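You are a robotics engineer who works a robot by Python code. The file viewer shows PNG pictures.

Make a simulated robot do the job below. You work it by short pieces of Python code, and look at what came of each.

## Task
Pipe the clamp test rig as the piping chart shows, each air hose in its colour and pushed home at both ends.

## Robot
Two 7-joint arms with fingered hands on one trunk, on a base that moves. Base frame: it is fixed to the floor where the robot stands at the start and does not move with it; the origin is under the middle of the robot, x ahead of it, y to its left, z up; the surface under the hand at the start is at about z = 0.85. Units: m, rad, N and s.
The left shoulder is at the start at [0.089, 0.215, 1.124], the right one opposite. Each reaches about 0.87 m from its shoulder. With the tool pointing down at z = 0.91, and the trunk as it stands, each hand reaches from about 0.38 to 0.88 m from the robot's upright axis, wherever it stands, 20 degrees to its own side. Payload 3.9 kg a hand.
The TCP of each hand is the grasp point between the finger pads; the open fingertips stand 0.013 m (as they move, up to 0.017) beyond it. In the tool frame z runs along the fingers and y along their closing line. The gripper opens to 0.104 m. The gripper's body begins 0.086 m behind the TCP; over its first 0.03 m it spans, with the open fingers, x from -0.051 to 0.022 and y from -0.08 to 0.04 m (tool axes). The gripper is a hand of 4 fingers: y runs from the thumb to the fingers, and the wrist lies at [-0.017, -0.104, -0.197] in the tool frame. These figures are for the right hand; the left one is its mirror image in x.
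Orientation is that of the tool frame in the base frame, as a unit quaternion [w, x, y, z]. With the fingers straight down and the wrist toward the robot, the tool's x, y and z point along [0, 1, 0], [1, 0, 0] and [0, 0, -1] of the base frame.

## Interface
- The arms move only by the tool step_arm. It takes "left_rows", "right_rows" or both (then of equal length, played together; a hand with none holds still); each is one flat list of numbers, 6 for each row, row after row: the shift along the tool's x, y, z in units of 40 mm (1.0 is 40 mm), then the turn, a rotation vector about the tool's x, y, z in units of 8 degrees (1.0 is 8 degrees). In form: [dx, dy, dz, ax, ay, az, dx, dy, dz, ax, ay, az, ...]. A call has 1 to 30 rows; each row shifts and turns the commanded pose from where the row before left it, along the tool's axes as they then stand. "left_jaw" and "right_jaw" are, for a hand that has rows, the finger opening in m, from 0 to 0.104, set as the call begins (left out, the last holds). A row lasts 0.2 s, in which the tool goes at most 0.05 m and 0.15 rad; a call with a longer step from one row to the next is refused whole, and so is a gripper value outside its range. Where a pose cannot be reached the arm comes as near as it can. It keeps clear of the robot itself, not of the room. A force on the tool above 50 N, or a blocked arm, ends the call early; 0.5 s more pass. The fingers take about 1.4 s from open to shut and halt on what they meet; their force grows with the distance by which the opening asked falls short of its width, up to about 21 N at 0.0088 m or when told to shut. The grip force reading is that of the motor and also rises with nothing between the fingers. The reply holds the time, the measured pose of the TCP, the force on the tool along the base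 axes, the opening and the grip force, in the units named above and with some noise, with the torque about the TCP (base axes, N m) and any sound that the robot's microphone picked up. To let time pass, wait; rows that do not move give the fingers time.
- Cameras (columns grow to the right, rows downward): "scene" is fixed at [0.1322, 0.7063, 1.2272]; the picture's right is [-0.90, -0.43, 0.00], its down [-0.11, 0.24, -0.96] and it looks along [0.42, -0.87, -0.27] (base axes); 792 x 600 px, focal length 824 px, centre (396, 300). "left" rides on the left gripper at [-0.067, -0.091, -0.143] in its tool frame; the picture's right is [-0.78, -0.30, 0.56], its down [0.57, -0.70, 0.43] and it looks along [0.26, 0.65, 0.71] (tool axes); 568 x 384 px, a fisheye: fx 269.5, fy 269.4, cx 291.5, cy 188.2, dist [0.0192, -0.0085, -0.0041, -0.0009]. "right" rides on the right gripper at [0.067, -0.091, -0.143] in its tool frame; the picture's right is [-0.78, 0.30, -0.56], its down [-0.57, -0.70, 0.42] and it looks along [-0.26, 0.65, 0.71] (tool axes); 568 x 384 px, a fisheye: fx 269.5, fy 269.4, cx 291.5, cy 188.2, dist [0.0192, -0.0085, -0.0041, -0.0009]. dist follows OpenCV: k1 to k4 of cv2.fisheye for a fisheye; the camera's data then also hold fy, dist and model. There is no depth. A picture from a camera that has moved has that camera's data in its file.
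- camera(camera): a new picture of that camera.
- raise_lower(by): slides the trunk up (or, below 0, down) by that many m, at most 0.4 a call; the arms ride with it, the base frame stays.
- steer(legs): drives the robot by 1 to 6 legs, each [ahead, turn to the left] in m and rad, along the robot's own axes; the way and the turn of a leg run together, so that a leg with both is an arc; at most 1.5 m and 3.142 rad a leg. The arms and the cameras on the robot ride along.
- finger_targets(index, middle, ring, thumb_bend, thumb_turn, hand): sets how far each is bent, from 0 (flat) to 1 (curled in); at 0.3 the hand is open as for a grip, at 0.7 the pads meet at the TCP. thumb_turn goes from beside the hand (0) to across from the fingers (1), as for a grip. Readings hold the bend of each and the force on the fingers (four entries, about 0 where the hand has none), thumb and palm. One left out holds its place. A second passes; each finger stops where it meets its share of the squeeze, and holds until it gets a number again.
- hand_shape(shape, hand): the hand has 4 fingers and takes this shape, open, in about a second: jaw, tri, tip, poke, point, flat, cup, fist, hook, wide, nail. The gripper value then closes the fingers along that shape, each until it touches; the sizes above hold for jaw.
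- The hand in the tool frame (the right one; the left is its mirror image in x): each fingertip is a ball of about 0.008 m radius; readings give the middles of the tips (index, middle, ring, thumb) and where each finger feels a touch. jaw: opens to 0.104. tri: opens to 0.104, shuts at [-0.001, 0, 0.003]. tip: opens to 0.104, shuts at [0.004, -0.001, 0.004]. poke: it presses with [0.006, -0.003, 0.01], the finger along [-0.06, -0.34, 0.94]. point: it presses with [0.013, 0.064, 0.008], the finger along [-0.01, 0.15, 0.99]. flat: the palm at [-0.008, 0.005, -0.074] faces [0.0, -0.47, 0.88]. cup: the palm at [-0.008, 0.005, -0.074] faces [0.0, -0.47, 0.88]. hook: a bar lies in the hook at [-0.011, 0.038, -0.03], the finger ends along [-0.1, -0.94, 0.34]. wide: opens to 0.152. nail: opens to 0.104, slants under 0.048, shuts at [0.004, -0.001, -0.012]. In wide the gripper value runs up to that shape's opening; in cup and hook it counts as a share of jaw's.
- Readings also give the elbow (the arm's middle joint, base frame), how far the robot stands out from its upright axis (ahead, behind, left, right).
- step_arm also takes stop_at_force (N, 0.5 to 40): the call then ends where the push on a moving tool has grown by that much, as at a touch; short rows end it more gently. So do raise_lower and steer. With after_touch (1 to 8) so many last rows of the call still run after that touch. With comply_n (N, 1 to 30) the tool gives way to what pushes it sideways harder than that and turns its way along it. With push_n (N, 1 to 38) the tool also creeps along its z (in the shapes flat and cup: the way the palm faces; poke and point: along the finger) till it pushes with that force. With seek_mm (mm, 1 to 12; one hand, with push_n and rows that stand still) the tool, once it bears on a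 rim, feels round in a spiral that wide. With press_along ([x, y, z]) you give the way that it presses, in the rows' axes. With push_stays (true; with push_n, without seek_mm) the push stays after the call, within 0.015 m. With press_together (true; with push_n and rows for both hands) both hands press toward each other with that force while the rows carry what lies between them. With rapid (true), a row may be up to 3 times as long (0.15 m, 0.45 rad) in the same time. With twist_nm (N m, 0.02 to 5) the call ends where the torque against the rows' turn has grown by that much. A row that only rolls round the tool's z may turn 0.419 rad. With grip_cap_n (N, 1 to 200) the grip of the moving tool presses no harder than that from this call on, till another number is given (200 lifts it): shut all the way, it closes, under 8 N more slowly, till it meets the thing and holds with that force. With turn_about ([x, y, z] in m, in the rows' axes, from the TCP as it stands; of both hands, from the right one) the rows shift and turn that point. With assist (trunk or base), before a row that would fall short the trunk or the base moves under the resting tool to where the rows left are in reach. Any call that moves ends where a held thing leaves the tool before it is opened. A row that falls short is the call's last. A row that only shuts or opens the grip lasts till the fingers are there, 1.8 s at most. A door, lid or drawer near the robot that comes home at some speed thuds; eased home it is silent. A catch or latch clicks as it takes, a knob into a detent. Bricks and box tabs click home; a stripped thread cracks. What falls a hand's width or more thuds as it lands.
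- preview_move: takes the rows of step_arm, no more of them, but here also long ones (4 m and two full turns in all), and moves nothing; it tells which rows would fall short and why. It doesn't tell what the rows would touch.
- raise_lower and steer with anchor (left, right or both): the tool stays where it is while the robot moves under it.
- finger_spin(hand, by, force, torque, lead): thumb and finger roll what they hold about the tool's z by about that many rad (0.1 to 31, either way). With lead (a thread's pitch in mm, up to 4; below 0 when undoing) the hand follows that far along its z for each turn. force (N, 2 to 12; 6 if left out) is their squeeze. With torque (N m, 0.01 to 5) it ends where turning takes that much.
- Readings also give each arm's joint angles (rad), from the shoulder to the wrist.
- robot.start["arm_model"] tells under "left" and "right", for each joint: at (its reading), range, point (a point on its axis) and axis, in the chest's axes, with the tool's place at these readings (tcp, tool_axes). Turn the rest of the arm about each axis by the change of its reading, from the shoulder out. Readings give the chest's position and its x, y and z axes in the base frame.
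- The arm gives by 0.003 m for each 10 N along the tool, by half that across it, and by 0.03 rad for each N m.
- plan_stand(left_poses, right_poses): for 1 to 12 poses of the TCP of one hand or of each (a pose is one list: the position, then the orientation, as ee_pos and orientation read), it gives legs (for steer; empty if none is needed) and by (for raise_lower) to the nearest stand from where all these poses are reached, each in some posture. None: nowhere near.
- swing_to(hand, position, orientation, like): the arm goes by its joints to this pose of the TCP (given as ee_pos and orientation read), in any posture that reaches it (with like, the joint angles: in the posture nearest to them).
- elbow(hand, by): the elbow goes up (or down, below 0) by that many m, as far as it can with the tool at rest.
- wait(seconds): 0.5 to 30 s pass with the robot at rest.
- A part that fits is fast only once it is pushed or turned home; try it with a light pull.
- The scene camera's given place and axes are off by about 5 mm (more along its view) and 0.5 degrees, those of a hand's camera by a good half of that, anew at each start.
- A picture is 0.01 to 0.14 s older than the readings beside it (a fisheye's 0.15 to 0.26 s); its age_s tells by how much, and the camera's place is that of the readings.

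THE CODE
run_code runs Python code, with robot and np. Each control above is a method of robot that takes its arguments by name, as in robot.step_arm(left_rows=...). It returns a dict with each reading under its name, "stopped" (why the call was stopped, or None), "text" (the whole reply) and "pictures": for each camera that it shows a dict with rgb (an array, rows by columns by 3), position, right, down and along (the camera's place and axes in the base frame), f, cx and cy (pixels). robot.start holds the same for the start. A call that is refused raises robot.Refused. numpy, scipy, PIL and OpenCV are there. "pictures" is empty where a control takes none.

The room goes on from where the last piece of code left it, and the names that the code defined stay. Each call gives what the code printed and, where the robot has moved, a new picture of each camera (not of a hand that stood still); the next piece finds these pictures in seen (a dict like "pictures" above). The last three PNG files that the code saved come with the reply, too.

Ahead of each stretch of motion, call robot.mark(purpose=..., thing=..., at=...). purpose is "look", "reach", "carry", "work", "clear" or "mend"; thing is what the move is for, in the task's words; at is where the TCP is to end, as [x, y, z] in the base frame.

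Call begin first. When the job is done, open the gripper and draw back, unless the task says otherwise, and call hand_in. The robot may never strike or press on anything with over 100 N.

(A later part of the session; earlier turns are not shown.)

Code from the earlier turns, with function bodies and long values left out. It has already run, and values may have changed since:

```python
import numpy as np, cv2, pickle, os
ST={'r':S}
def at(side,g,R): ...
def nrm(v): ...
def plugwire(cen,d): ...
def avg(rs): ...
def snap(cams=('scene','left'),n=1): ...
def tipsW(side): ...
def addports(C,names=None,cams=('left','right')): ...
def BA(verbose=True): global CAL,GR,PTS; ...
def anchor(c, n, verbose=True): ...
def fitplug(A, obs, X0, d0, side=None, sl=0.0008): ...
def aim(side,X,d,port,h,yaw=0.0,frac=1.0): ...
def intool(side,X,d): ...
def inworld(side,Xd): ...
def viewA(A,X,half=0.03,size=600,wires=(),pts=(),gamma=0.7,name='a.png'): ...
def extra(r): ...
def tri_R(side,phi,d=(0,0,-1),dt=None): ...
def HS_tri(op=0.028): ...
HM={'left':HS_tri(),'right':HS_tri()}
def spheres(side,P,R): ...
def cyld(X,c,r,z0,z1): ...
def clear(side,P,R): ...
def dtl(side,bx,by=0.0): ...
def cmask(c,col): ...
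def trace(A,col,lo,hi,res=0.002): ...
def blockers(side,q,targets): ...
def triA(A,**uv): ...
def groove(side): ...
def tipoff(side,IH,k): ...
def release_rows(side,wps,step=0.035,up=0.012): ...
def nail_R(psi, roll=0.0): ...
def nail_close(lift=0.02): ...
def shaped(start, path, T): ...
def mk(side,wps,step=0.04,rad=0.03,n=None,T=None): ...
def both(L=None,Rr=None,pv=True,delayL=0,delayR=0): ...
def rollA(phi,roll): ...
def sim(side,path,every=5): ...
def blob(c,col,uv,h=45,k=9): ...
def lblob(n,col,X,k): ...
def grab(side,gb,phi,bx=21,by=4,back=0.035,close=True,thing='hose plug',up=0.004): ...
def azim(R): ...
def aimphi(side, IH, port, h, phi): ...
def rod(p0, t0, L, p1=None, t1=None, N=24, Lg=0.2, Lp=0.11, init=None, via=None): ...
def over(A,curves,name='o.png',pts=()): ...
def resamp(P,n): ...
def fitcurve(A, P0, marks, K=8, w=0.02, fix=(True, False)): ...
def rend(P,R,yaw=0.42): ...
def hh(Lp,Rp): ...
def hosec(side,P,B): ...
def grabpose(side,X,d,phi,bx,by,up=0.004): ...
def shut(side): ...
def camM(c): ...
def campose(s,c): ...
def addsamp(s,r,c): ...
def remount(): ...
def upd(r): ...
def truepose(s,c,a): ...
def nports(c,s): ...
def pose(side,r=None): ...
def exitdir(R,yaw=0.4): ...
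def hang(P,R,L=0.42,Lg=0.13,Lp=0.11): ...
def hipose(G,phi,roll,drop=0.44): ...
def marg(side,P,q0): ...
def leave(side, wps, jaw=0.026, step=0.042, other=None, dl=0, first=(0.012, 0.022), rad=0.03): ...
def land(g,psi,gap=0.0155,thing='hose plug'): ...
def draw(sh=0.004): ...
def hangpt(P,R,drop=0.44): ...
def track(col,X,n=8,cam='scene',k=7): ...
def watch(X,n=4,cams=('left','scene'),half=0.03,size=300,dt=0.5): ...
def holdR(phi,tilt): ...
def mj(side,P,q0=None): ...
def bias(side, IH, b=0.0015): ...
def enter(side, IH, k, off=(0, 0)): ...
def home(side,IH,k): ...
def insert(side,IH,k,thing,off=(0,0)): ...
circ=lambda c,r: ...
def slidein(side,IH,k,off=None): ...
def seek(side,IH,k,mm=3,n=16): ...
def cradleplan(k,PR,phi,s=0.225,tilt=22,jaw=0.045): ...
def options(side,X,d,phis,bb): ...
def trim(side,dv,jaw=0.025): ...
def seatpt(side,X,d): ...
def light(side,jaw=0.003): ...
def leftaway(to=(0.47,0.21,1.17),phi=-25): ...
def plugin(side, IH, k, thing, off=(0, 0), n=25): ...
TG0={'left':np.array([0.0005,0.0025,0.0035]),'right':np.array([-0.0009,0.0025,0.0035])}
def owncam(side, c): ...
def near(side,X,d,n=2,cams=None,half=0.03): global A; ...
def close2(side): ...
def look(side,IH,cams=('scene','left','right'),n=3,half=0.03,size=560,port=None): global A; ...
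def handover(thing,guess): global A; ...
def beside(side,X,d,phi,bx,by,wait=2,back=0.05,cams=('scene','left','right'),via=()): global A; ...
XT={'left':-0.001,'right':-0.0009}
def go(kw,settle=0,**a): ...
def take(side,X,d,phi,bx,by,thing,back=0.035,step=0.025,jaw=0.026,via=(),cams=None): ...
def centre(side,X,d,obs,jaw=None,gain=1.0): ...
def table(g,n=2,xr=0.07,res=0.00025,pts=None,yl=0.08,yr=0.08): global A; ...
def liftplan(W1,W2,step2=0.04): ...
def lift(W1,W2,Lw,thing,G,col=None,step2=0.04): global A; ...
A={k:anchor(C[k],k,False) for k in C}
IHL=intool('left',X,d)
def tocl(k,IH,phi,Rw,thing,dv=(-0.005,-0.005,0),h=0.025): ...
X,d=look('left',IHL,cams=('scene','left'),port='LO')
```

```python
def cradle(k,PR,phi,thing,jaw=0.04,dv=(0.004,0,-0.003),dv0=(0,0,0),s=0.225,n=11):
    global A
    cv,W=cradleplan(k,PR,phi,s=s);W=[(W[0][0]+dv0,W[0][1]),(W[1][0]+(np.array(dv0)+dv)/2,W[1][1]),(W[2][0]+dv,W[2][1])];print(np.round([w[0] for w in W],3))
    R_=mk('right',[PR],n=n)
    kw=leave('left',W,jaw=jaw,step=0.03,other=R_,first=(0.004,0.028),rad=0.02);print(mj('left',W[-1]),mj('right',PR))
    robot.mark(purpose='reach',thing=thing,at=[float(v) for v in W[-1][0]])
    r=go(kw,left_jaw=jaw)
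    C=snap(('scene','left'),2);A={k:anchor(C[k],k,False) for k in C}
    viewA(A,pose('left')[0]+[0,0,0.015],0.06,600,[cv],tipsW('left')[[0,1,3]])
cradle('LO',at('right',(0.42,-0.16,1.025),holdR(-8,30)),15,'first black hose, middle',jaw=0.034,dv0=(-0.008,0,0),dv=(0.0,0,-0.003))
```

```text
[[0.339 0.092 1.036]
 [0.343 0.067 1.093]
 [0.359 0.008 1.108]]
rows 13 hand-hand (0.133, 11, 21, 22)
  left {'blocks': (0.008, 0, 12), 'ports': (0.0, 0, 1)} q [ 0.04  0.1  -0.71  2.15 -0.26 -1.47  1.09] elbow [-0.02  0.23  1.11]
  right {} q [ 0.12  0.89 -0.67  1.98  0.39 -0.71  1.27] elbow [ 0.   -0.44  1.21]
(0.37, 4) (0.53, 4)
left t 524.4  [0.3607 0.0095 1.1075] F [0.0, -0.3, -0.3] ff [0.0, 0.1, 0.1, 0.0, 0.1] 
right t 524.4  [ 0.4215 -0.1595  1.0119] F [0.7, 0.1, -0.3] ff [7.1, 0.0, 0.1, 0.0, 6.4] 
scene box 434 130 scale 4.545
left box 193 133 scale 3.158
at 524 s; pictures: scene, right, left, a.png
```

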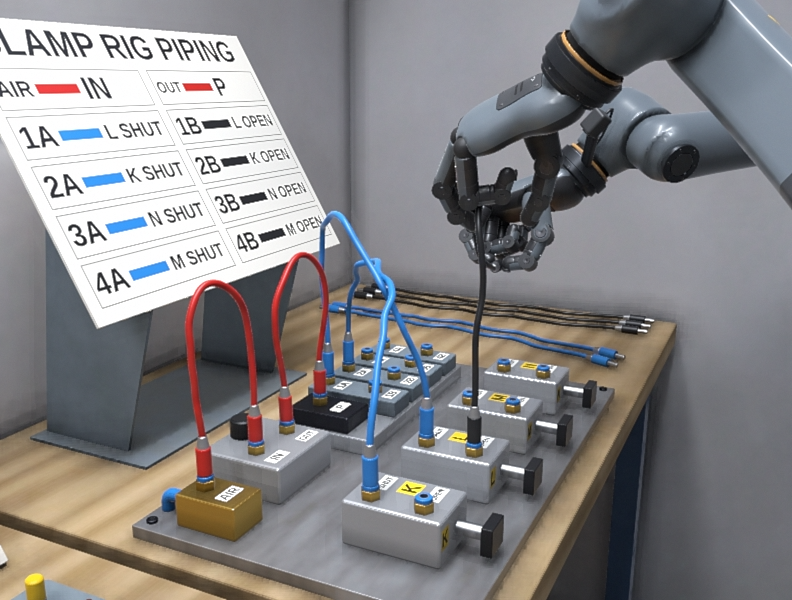

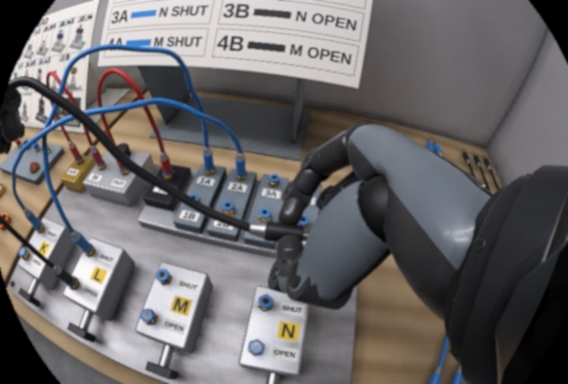

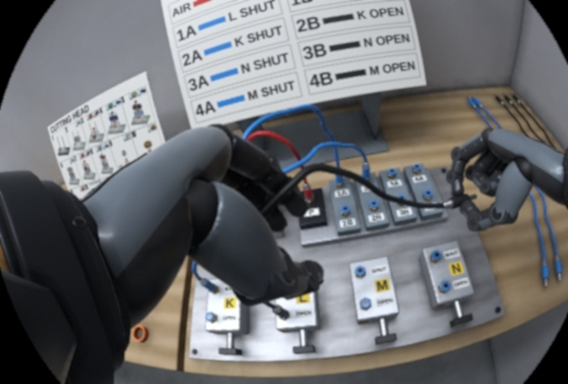

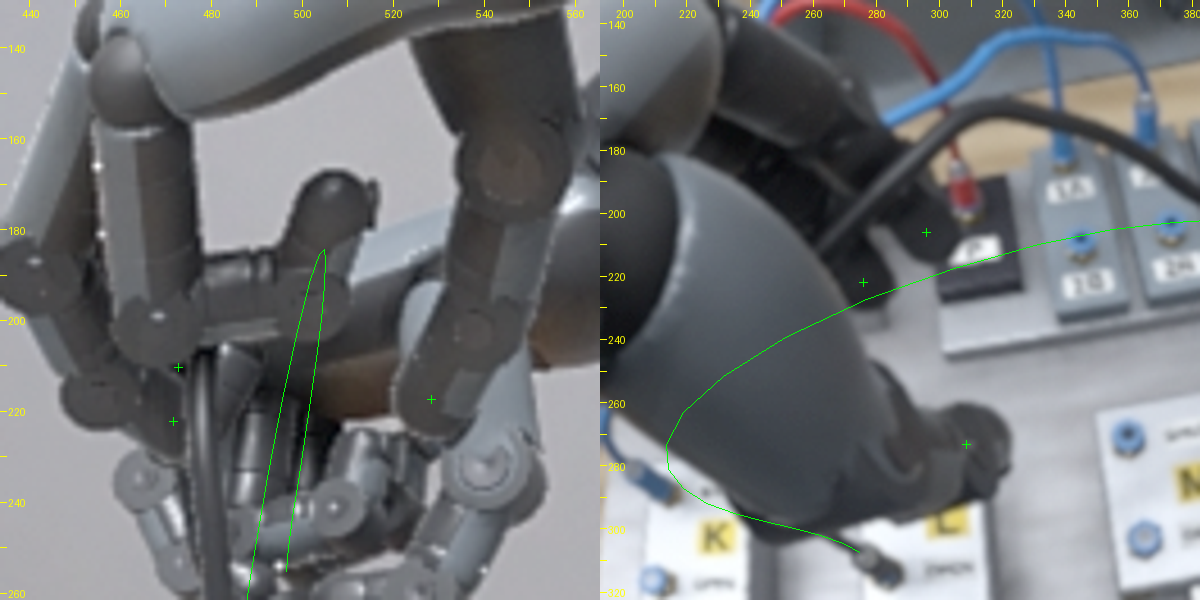

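```python
def handover(thing,guess,wait=4):
    r=upd(robot.step_arm(left_rows=[0]*6,left_jaw=0.001));print(r['t'],r['left_finger forces'],r['left_opening']);HM['left']=HS_tri(0.004)
    robot.mark(purpose='reach',thing=thing,at=[float(v) for v in guess])
    r=upd(robot.hand_shape(shape='tri',hand='right'));HM['right']=HS_tri(0.1)
    r=upd(robot.wait(seconds=wait));print(r['t'],r.get('heard'))
    global A
    C=snap(('scene','left','right'),3);A={k:anchor(C[k],k,False) for k in C};viewA(A,np.array(guess),0.06,600)
handover('first black hose, second plug',(0.36,-0.105,0.967),2)
```

```text
526.5 [0.1, 0.0, 0.1, 0.0, 0.0, 0.1] 0.0002
529.7 None
scene box 474 274 scale 5.357
left box 371 227 scale 6.0
right box 120 244 scale 4.0
at 532 s; pictures: scene, right, left, a.png
```

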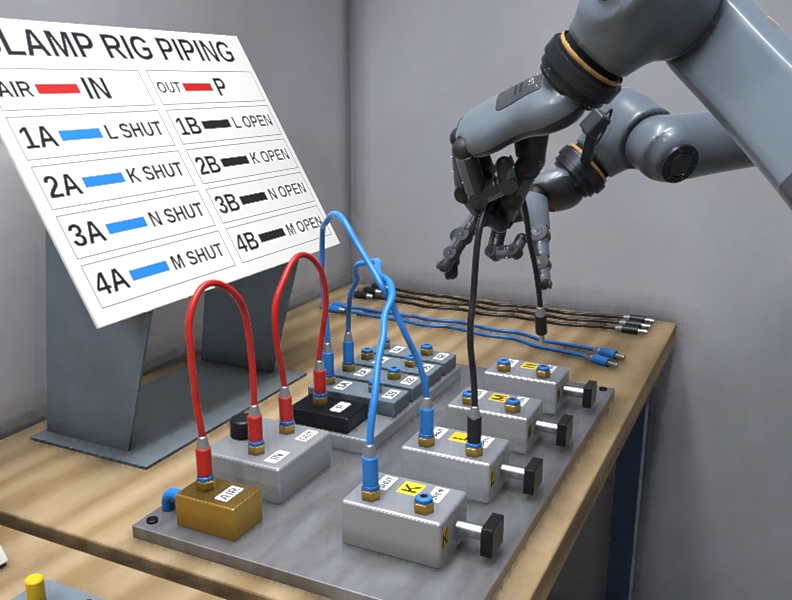

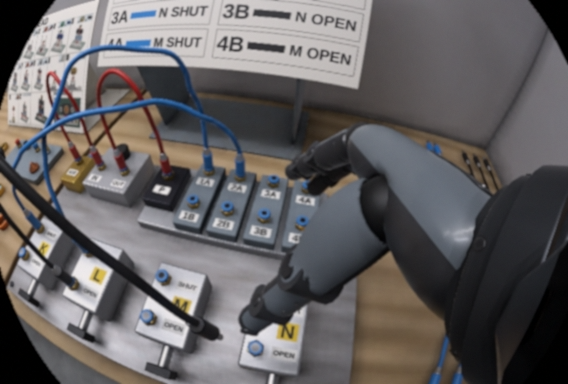

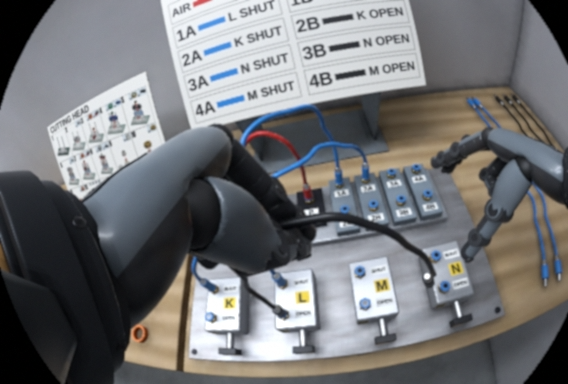

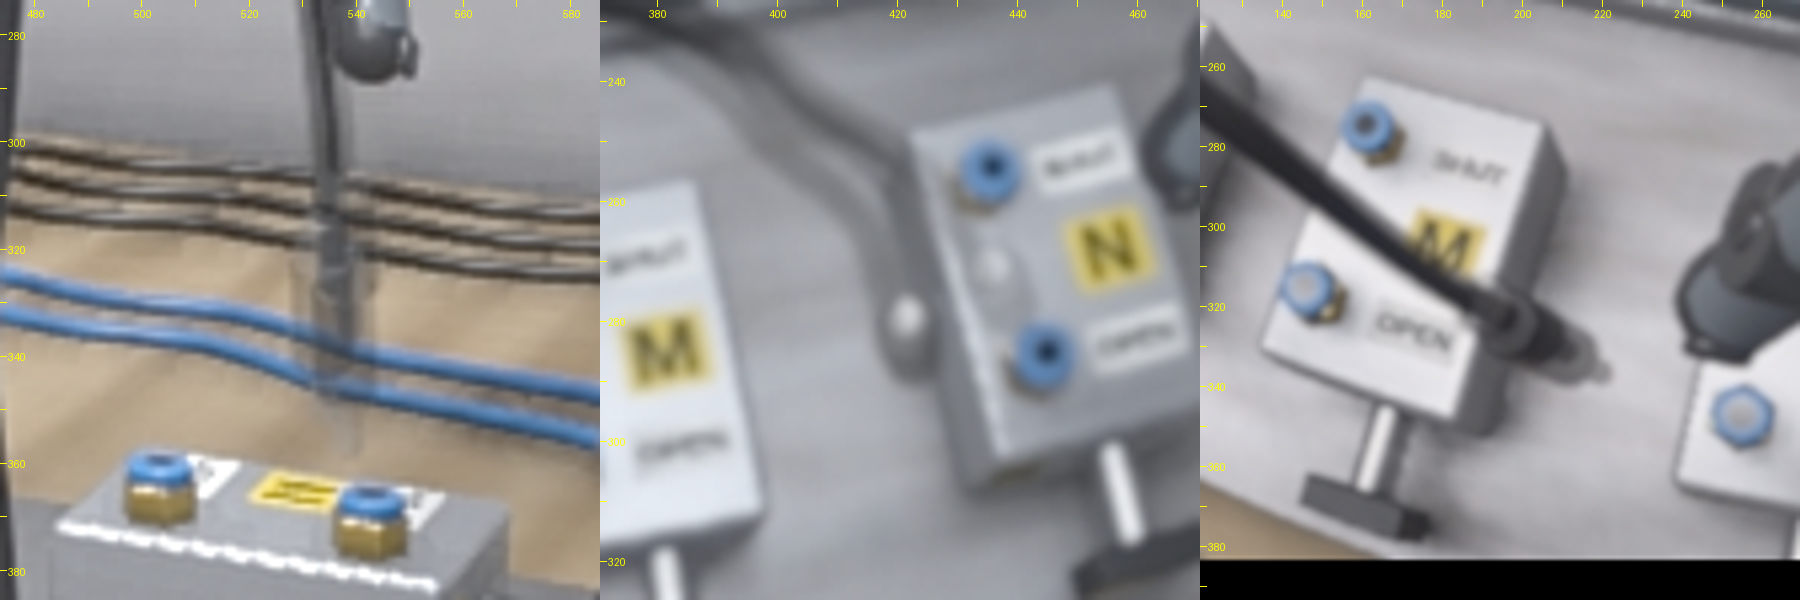

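```python
X=triA(A,scene=(537,329),left=(427,279),right=(203,327));d=nrm([-0.0,-0.28,-0.95])
SKIP=set()
beside('right',X,d,0,17,9,wait=3.5,back=0.055)
```

```text
tri [ 0.356  -0.1115  0.9675] [array([-0.6,  0. ]), array([0.5, 0.4]), array([-0.4, -0.2])]
rows 10 hand-hand (0.112, 6, 14, 22)
  right {} q [ 0.04  0.86 -0.85  2.08 -0.17 -0.99  1.19] elbow [-0.02 -0.43  1.2 ]
right t 534.6  [ 0.3563 -0.1652  0.9811] F [0.1, -0.5, -0.4] ff [0.0, 0.0, 0.0, 0.0, 0.1] 
scene {'tip': (537.2, 348.6), 'front': (536.8, 338.5), 'rear': (536.0, 319.4), 'top': (535.7, 311.3)}
left {'tip': (428.8, 284.3), 'front': (428.1, 281.8), 'rear': (426.9, 276.8), 'top': (426.3, 274.4)}
right {'tip': (209.5, 223.0), 'front': (211.6, 212.5), 'rear': (216.3, 190.2), 'top': (218.7, 179.5)}
scene box 504 297 scale 9.375
left box 398 250 scale 10.345
right box 163 151 scale 6.0
at 538 s; pictures: scene, right, a.png
```

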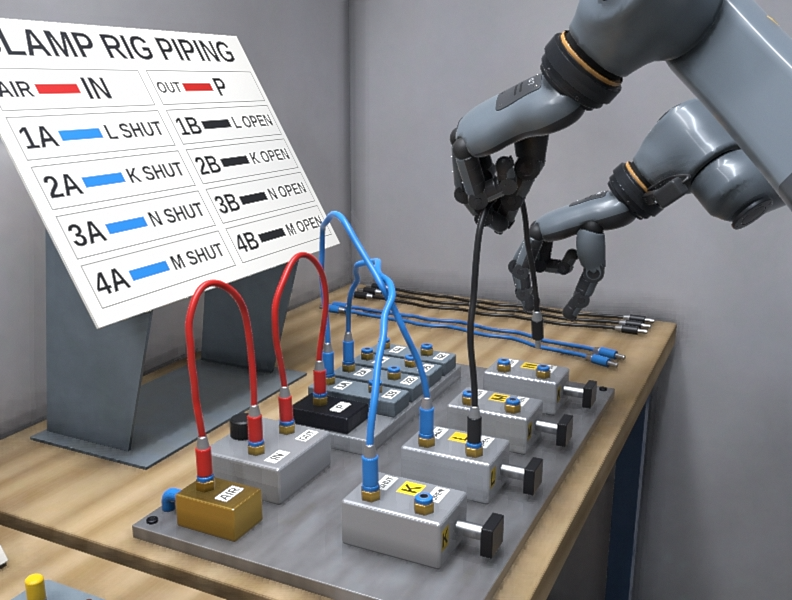

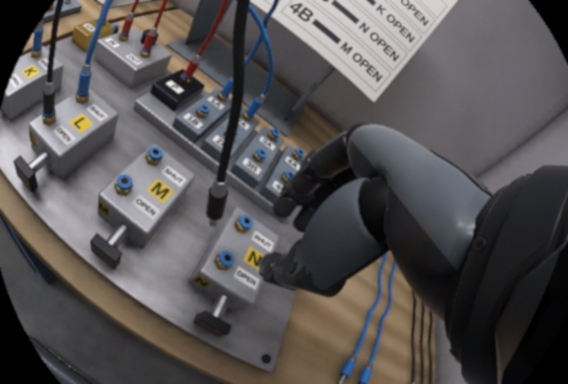

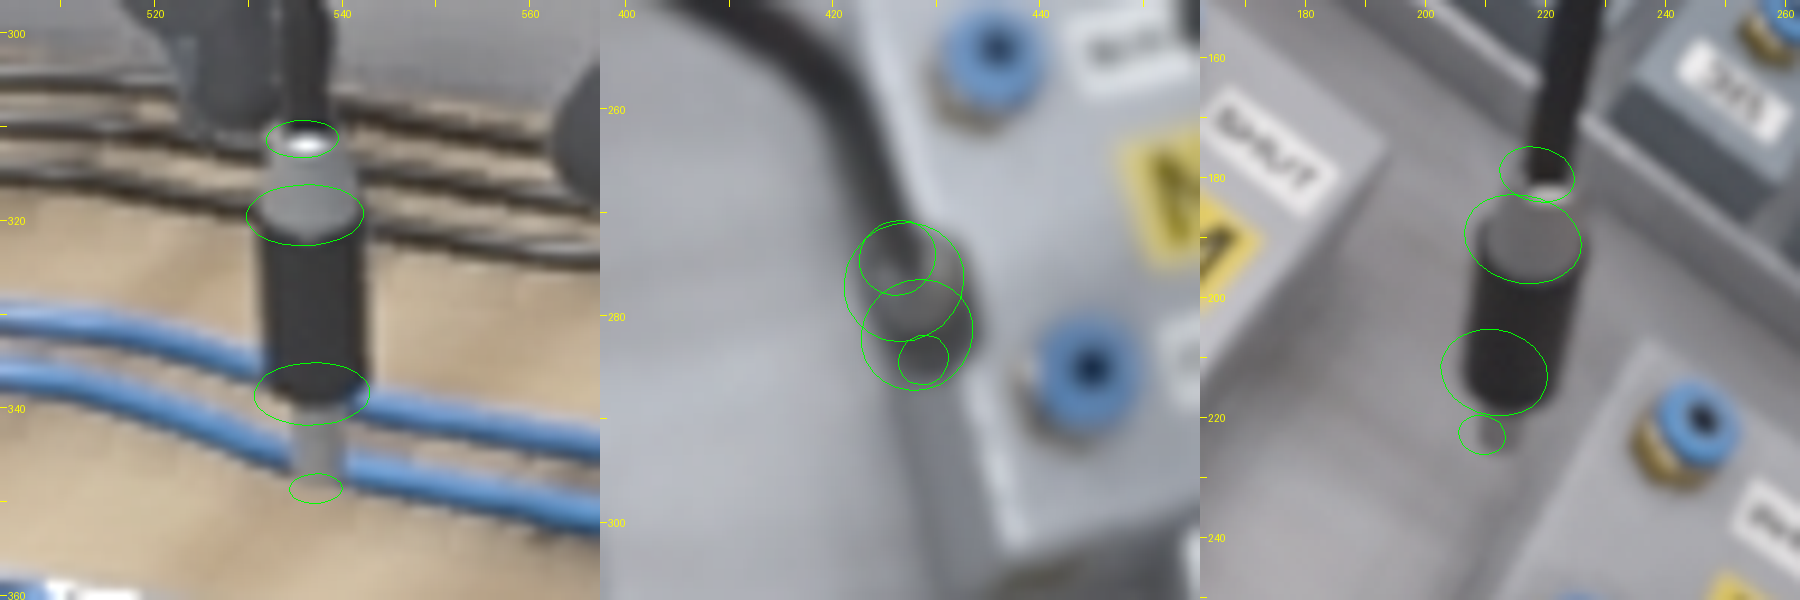

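```python
X,d=fitplug(A,[('scene','tip',(537.5,347.3),.7),('scene','front',(537.2,337.5),.5),('scene','rear',(536.5,319.3),.6),('scene','top',(536.2,311.5),.6),('right','rear',(218.2,191),.6),('right','front',(214,212.3),.7),('right','tip',(212,222.7),.7),('right','top',(220.6,180.7),.7),('left','rear',(428,277),.8)],X,d)
TG0['right']=np.array([-0.0005,0.0025,0.0035]);XT['right']=-0.0005;XT['left']=-0.0013
take('right',X,d,0,17,9,'first black hose, second plug',back=0.02)
```

```text
res [-0.8  0.4 -0.8  0.2 -0.1 -0.9  0.2 -1.2 -0.3  0.1 -0.2  1.   0.   0.8 -0.6 -0.2  0.  -0.7  0.1  0. ]
centre [ 0.3562 -0.1129  0.9679] dir [ 0.023 -0.294 -0.956] tip [ 0.3568 -0.1203  0.9441]
rows 5 hand-hand (0.087, 4, 14, 21)
  right {} q [ 0.09  0.72 -0.95  2.03 -0.28 -1.08  1.21] elbow [-0.01 -0.4   1.17]
right t 539.9  [ 0.3538 -0.1126  0.9744] F [-0.7, 0.7, 0.6] ff [0.1, 0.1, 0.0, 0.0, 0.0] 
off [0.3 0.2 0.5]
scene {'tip': (536.9, 347.6), 'front': (536.8, 337.6), 'rear': (536.5, 318.8), 'top': (536.3, 310.8)}
right {'tip': (271.4, 255.6), 'front': (276.4, 247.1), 'rear': (287.2, 228.7), 'top': (292.3, 219.9)}
scene box 509 301 scale 11.111
right box 239 196 scale 7.143
centre [-1.5  1.6  6.7] at tips [-0.7  2.1  4. ] dir [-0.29 -0.15  0.94]
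at 540 s; pictures: scene, right, a.png
```

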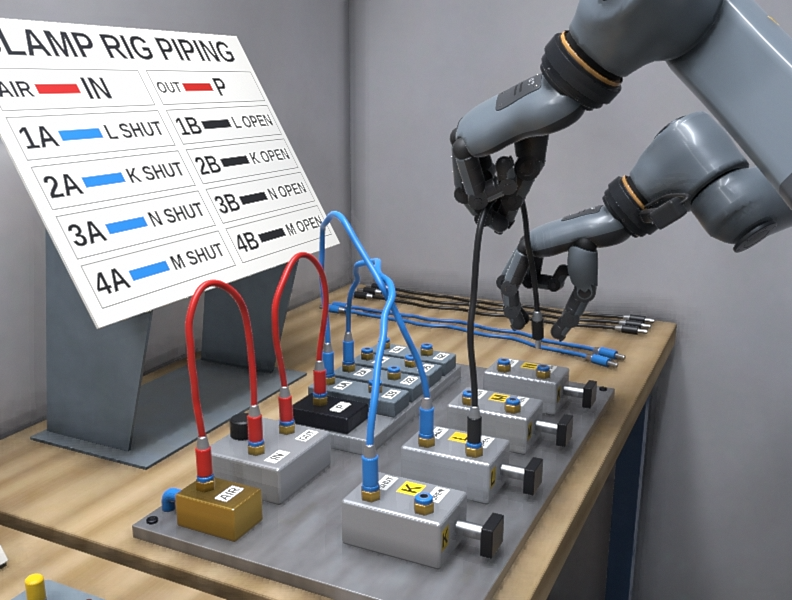

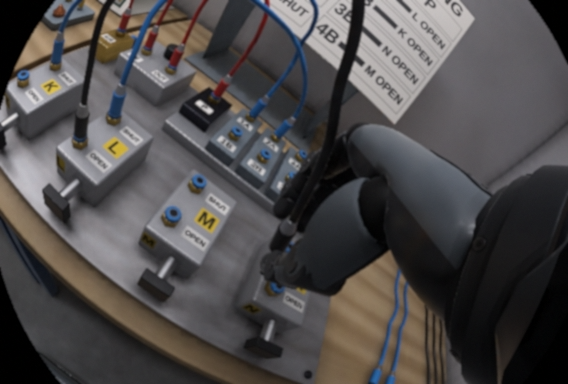

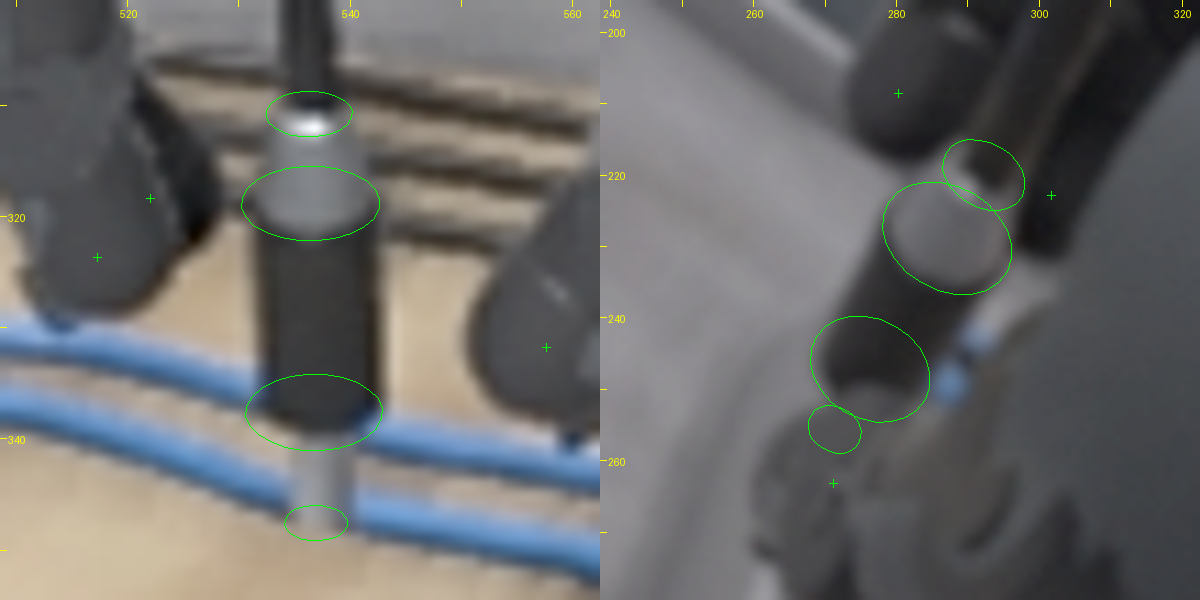

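```python
print(close2('right'));near('right',X,d,cams=('scene','left','right'))
```

```text
light t 541.4 0.0058 [2.1, 2.4, 0.0, 0.0, 4.4, 0.1] [[0.0073, 0.0119, 0.0039], [-0.0114, 0.0091, 0.0034], [-0.0307, -0.0071, -0.058], [0.0003, -0.0111, 0.0033]]
t 542.1 grip [7.0, 7.7, 0.0, 0.0, 14.3, 0.0] [[0.0083, 0.0112, 0.0037], [-0.0114, 0.0091, 0.0034], [-0.0304, -0.0061, -0.0631], [0.0005, -0.0103, 0.002]]
True
scene {'tip': (536.9, 347.6), 'front': (536.8, 337.6), 'rear': (536.5, 318.8), 'top': (536.3, 310.8)}
left {'tip': (429.9, 283.2), 'front': (429.2, 280.9), 'rear': (427.9, 276.3), 'top': (427.3, 274.2)}
right {'tip': (271.3, 255.7), 'front': (276.3, 247.1), 'rear': (287.1, 228.8), 'top': (292.2, 220.0)}
scene box 509 301 scale 11.111
left box 403 253 scale 12.0
right box 239 196 scale 7.143
centre [-1.5  1.6  6.8] at tips [-0.6  2.   4. ] dir [-0.29 -0.15  0.94]
at 542 s; pictures: scene, right, a.png
```

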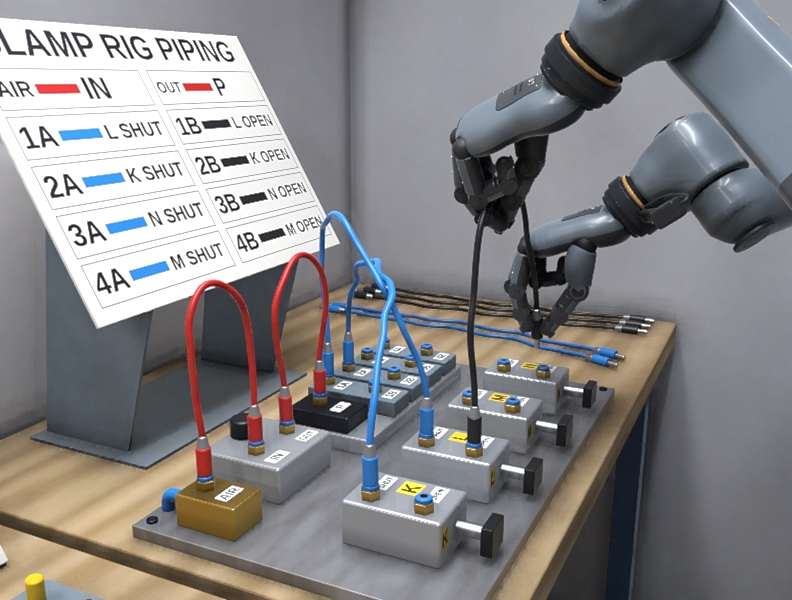

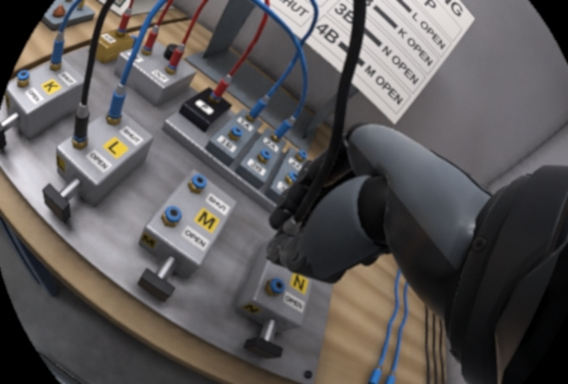

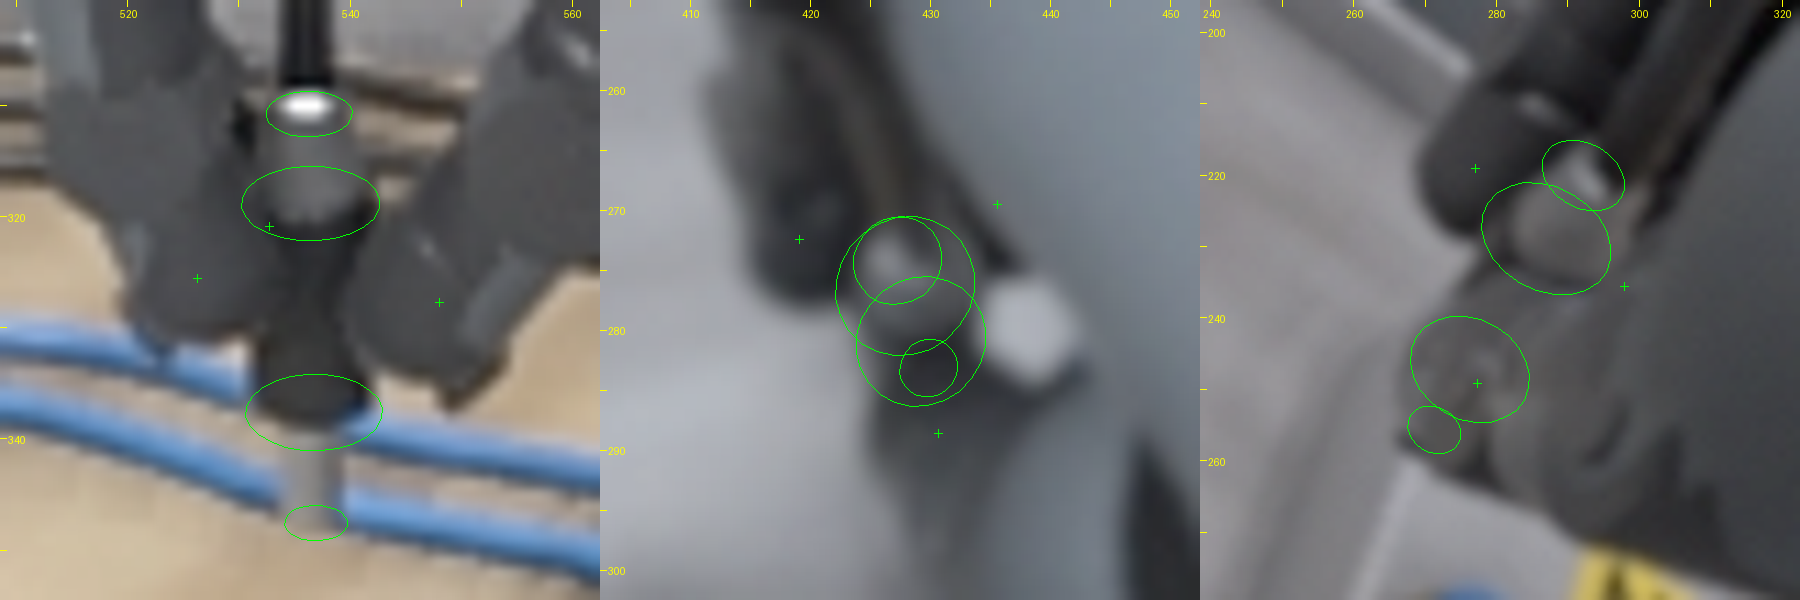

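```python
X,d=fitplug(A,[('scene','tip',(536.4,347),.6),('scene','front',(536.5,336.8),.6),('scene','rear',(536.5,318),.6),('scene','top',(536.2,310),.6),('left','rear',(428.3,276.5),.8),('right','rear',(288.3,228),.7),('right','top',(294,219.5),.7)],X,d,side='right',sl=0.003)
IHR=intool('right',X,d);SKIP={'B1'}
for phi in (-10,0,10,20): print(phi,{k:v for k,v in clear('right',*aimphi('right',IHR,PTS['B1'],-0.014,phi)).items() if v[0]<0.025})
def tovalve(k,IH,phi,via,Lto,thing,dl=2,dr=5):
    L_=leftaway(*Lto)
    Pg=aimphi('right',IH,PTS[k],0.004,phi)
    R_=mk('right',list(via)+[aimphi('right',IH,PTS[k]+[-0.02,-0.012,0],0.035,phi),Pg],step=0.03,rad=0.03)
    kw=both(L_,R_,delayL=dl,delayR=dr);sim('left',L_)
    robot.mark(purpose='carry',thing=thing,at=[float(v) for v in Pg[0]])
    r=go(kw,settle=3,left_jaw=0.045);return look('right',IH,port=k)
X,d=tovalve('B1',IHR,5,[],((0.33,0.2,1.18),-15),'first black hose to 1B')
```

```text
res [ 0.2  0.  -0.1  0.2 -0.2 -0.2  0.3 -0.4 -0.  -0.8 -0.   0.3 -0.4  0.1 -0.2 -0.3  0.1 -0.  -0. ]
in tool: centre [-1.6  2.   6. ] dir [-0.272 -0.148  0.951]
centre [ 0.3565 -0.113   0.9688] dir [ 0.028 -0.275 -0.961] tip [ 0.3572 -0.1199  0.9448]
-10 {'blocks': (0.016, 12), 'ports': (0.019, 1)}
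0 {'blocks': (0.016, 12), 'ports': (0.02, 1)}
10 {'blocks': (0.016, 12), 'ports': (0.017, 5)}
20 {'blocks': (0.016, 12), 'ports': (0.015, 5)}
rows 14 hand-hand (0.075, 0, 13, 21)
  left {} q [-0.01  0.55 -0.01  2.48  0.77 -1.6   0.41] elbow [-0.02  0.37  1.16]
  right {} q [ 0.46  0.45 -0.92  1.41  0.1  -0.66  1.14] elbow [ 0.1  -0.32  1.17]
  n 9 margin 0.03 row 7 joint 4 end q [-0.01  0.55 -0.01  2.48  0.77 -1.6   0.41] elbow [-0.02  0.37  1.16]
left t 546.7  [0.3321 0.1981 1.1788] F [0.0, -0.2, -1.1] ff [0.0, 0.0, 0.0, 0.1, 0.1] 
right t 546.7  [ 0.5043 -0.0355  0.9437] F [0.1, 0.1, 0.0] ff [9.0, 8.6, 0.0, 0.0, 14.3] 
scene {'tip': (376.1, 377.7), 'front': (376.1, 366.3), 'rear': (376.2, 345.0), 'top': (376.2, 336.0)} port [374.7 380.2]
left {'tip': (383.5, 158.9), 'front': (383.0, 154.6), 'rear': (381.9, 146.4), 'top': (381.4, 142.8)} port [382.9 159.6]
right {'tip': (270.9, 255.9), 'front': (276.2, 247.6), 'rear': (287.6, 229.7), 'top': (293.1, 221.2)} port [269.8 256. ]
scene box 348 334 scale 10.0
left box 368 139 scale 20.0
right box 238 204 scale 7.0
tip off [-1.4 -0.6  2.9] [[0.0083, 0.0112, 0.0037], [-0.0114, 0.0091, 0.0034], [-0.0301, -0.0039, -0.0656], [-0.0006, -0.0091, 0.0017]]
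at 547 s; pictures: scene, right, left, a.png
```

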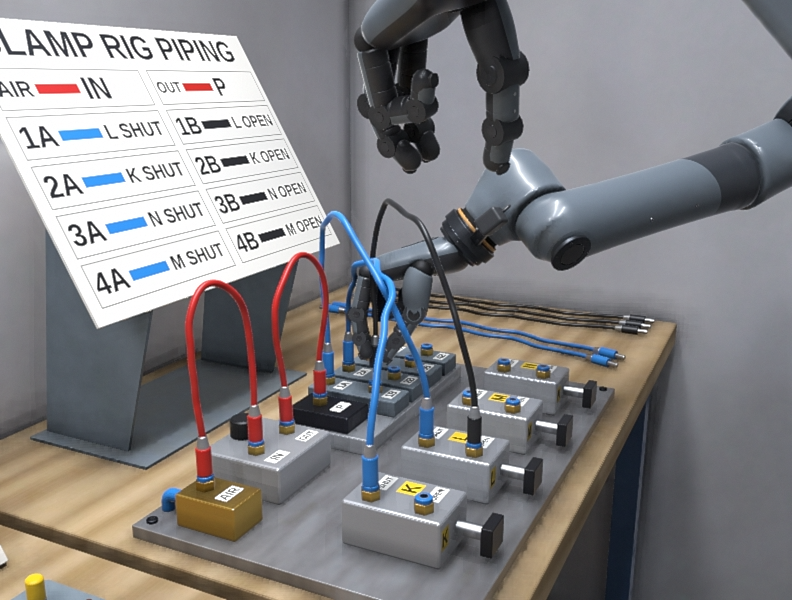

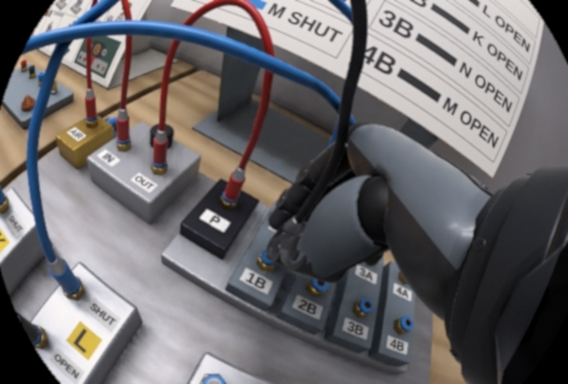

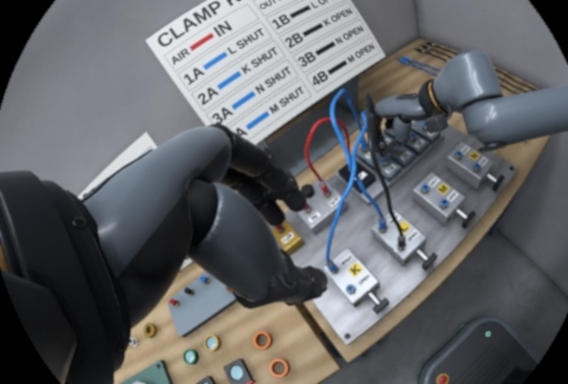

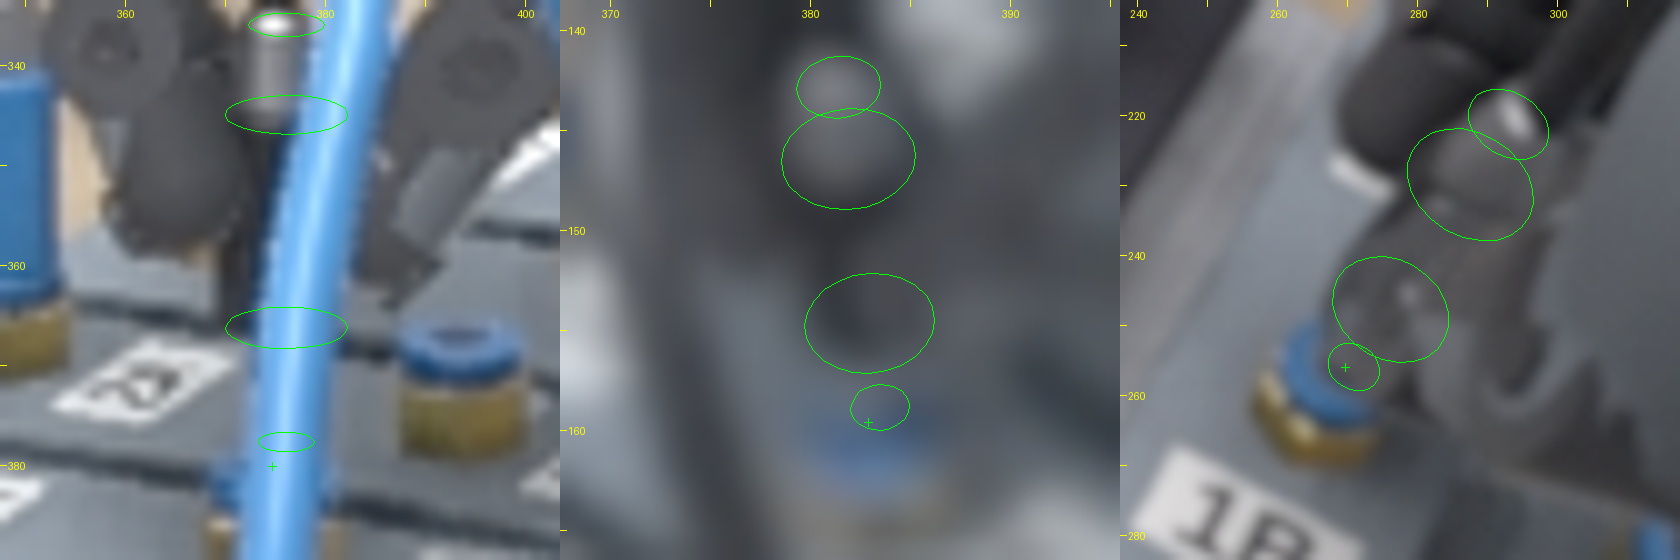

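```python
h=plugin('right',IHR,'B1','first black hose into 1B',(0,0))
X,d=look('right',IHR,cams=('scene','right'),port='B1')
```

```text
seek t 559.0 stopped in row 1 (right hand): it sank and bears again, or is held from two sides; the commanded pose is now the measured one [-2.  -3.5 -8.6] [-5.0, -0.4, 6.2] None [ -2.2  -7.6 -12. ]
['the right tool went since the first touch: [-0.0031, -0.0069, -0.0086]']
[16.6, 12.2, 0.0, 0.0, 24.1, 0.0]
scene {'tip': (377.8, 386.9), 'front': (379.3, 375.2), 'rear': (381.9, 353.6), 'top': (383.0, 344.6)} port [374.7 380.2]
right {'tip': (272.3, 255.8), 'front': (277.6, 247.4), 'rear': (289.0, 229.5), 'top': (294.5, 220.9)} port [271.1 245.5]
scene box 352 344 scale 10.37
right box 239 204 scale 7.0
tip off [-2.  -3.5 -8.6] [[0.0087, 0.0155, 0.005], [-0.0105, 0.0003, 0.0007], [-0.0301, -0.0039, -0.0656], [-0.0002, -0.0039, 0.0009]]
at 559 s; pictures: scene, right, a.png
```

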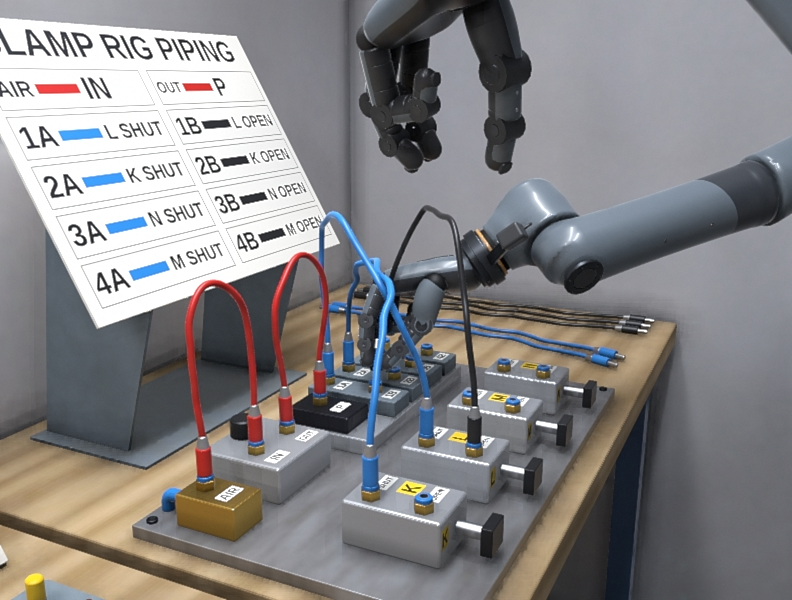

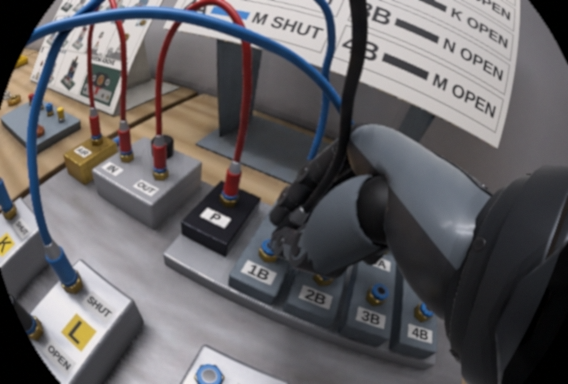

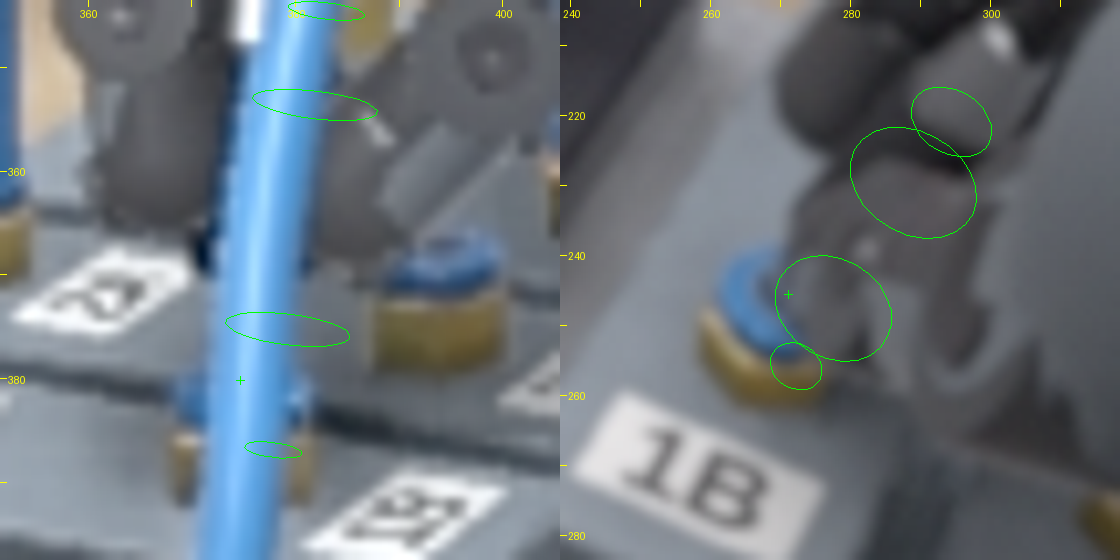

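```python
C=snap(('scene','left','right'),8);A={k:anchor(C[k],k,False) for k in C}
viewA(A,PTS['B1']+[0,0,0.022],0.03,620,[circ(PTS['B1'],0.0033)],gamma=0.55);print(pose('right'),ST['r']['right_touch'],ST['r']['right_wrist_torque'])
```

```text
scene box 346 332 scale 11.071
left box 367 138 scale 22.143
right box 235 184 scale 7.381
(array([ 0.5025, -0.0429,  0.9318]), array([[-0.1574,  0.9735,  0.1662],
       [ 0.9024,  0.0734,  0.4245],
       [ 0.4011,  0.2168, -0.89  ]])) [[0.0048, 0.012, 0.0043], [-0.0063, 0.0051, 0.0015], None, [-0.0016, 0.0012, 0.0024]] [0.01, 0.08, 0.06]
at 559 s; pictures: a.png
```

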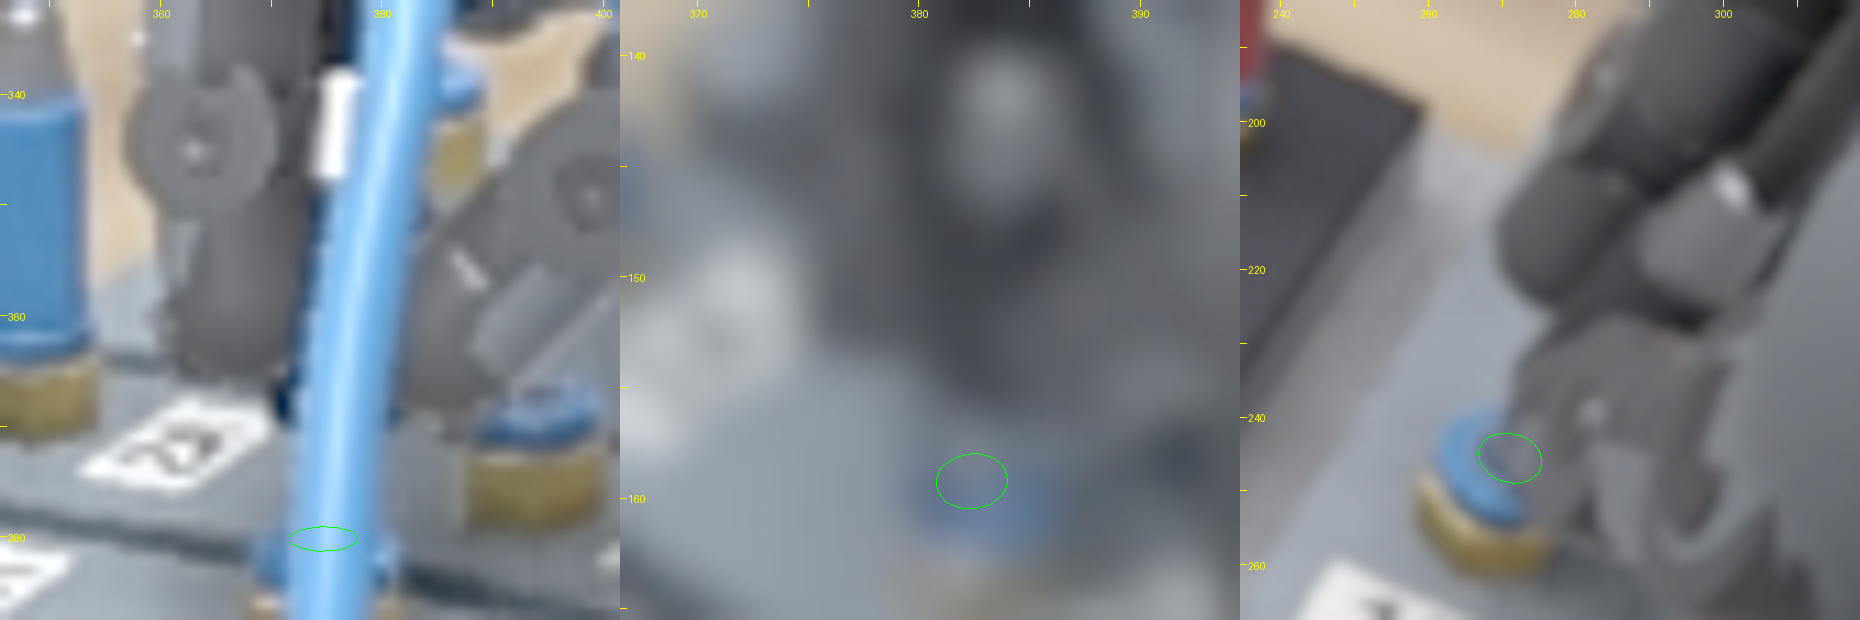

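```python
X,d=fitplug(A,[('scene','top',(377.7,338),.8),('scene','rear',(376.8,347.3),.8),('scene','front',(375.5,368.3),.5),('left','top',(383.8,141.5),.6),('left','rear',(383.6,145.5),.7),('right','top',(302,209.3),.7),('right','rear',(295.8,218),.7),('right','tip',(272,245),1.2)],PTS['B1']+[0,0,0.025],[0,0,-1])
print(intool('right',X,d),(X+d*0.025-PTS['B1'])*1000);viewA(A,PTS['B1']+[0,0,0.022],0.03,500,plugwire(X,d),gamma=0.55)
```

```text
res [ 0.7 -0.4  0.7 -0.5 -0.7  1.5  0.4 -1.9  0.1 -1.4  0.2 -0.4 -1.1 -0.   0.4  0.8 -0.2 -0.5]
centre [ 0.5107 -0.0412  0.9329] dir [-0.008  0.236 -0.972] tip [ 0.5105 -0.0353  0.9086]
(array([0.0007, 0.0083, 0.0011]), array([-0.175 , -0.2011,  0.9638])) [ 1.4112 -0.9082 -1.48  ]
scene box 346 332 scale 8.929
left box 367 138 scale 17.857
right box 235 184 scale 5.952
at 559 s; pictures: a.png
```

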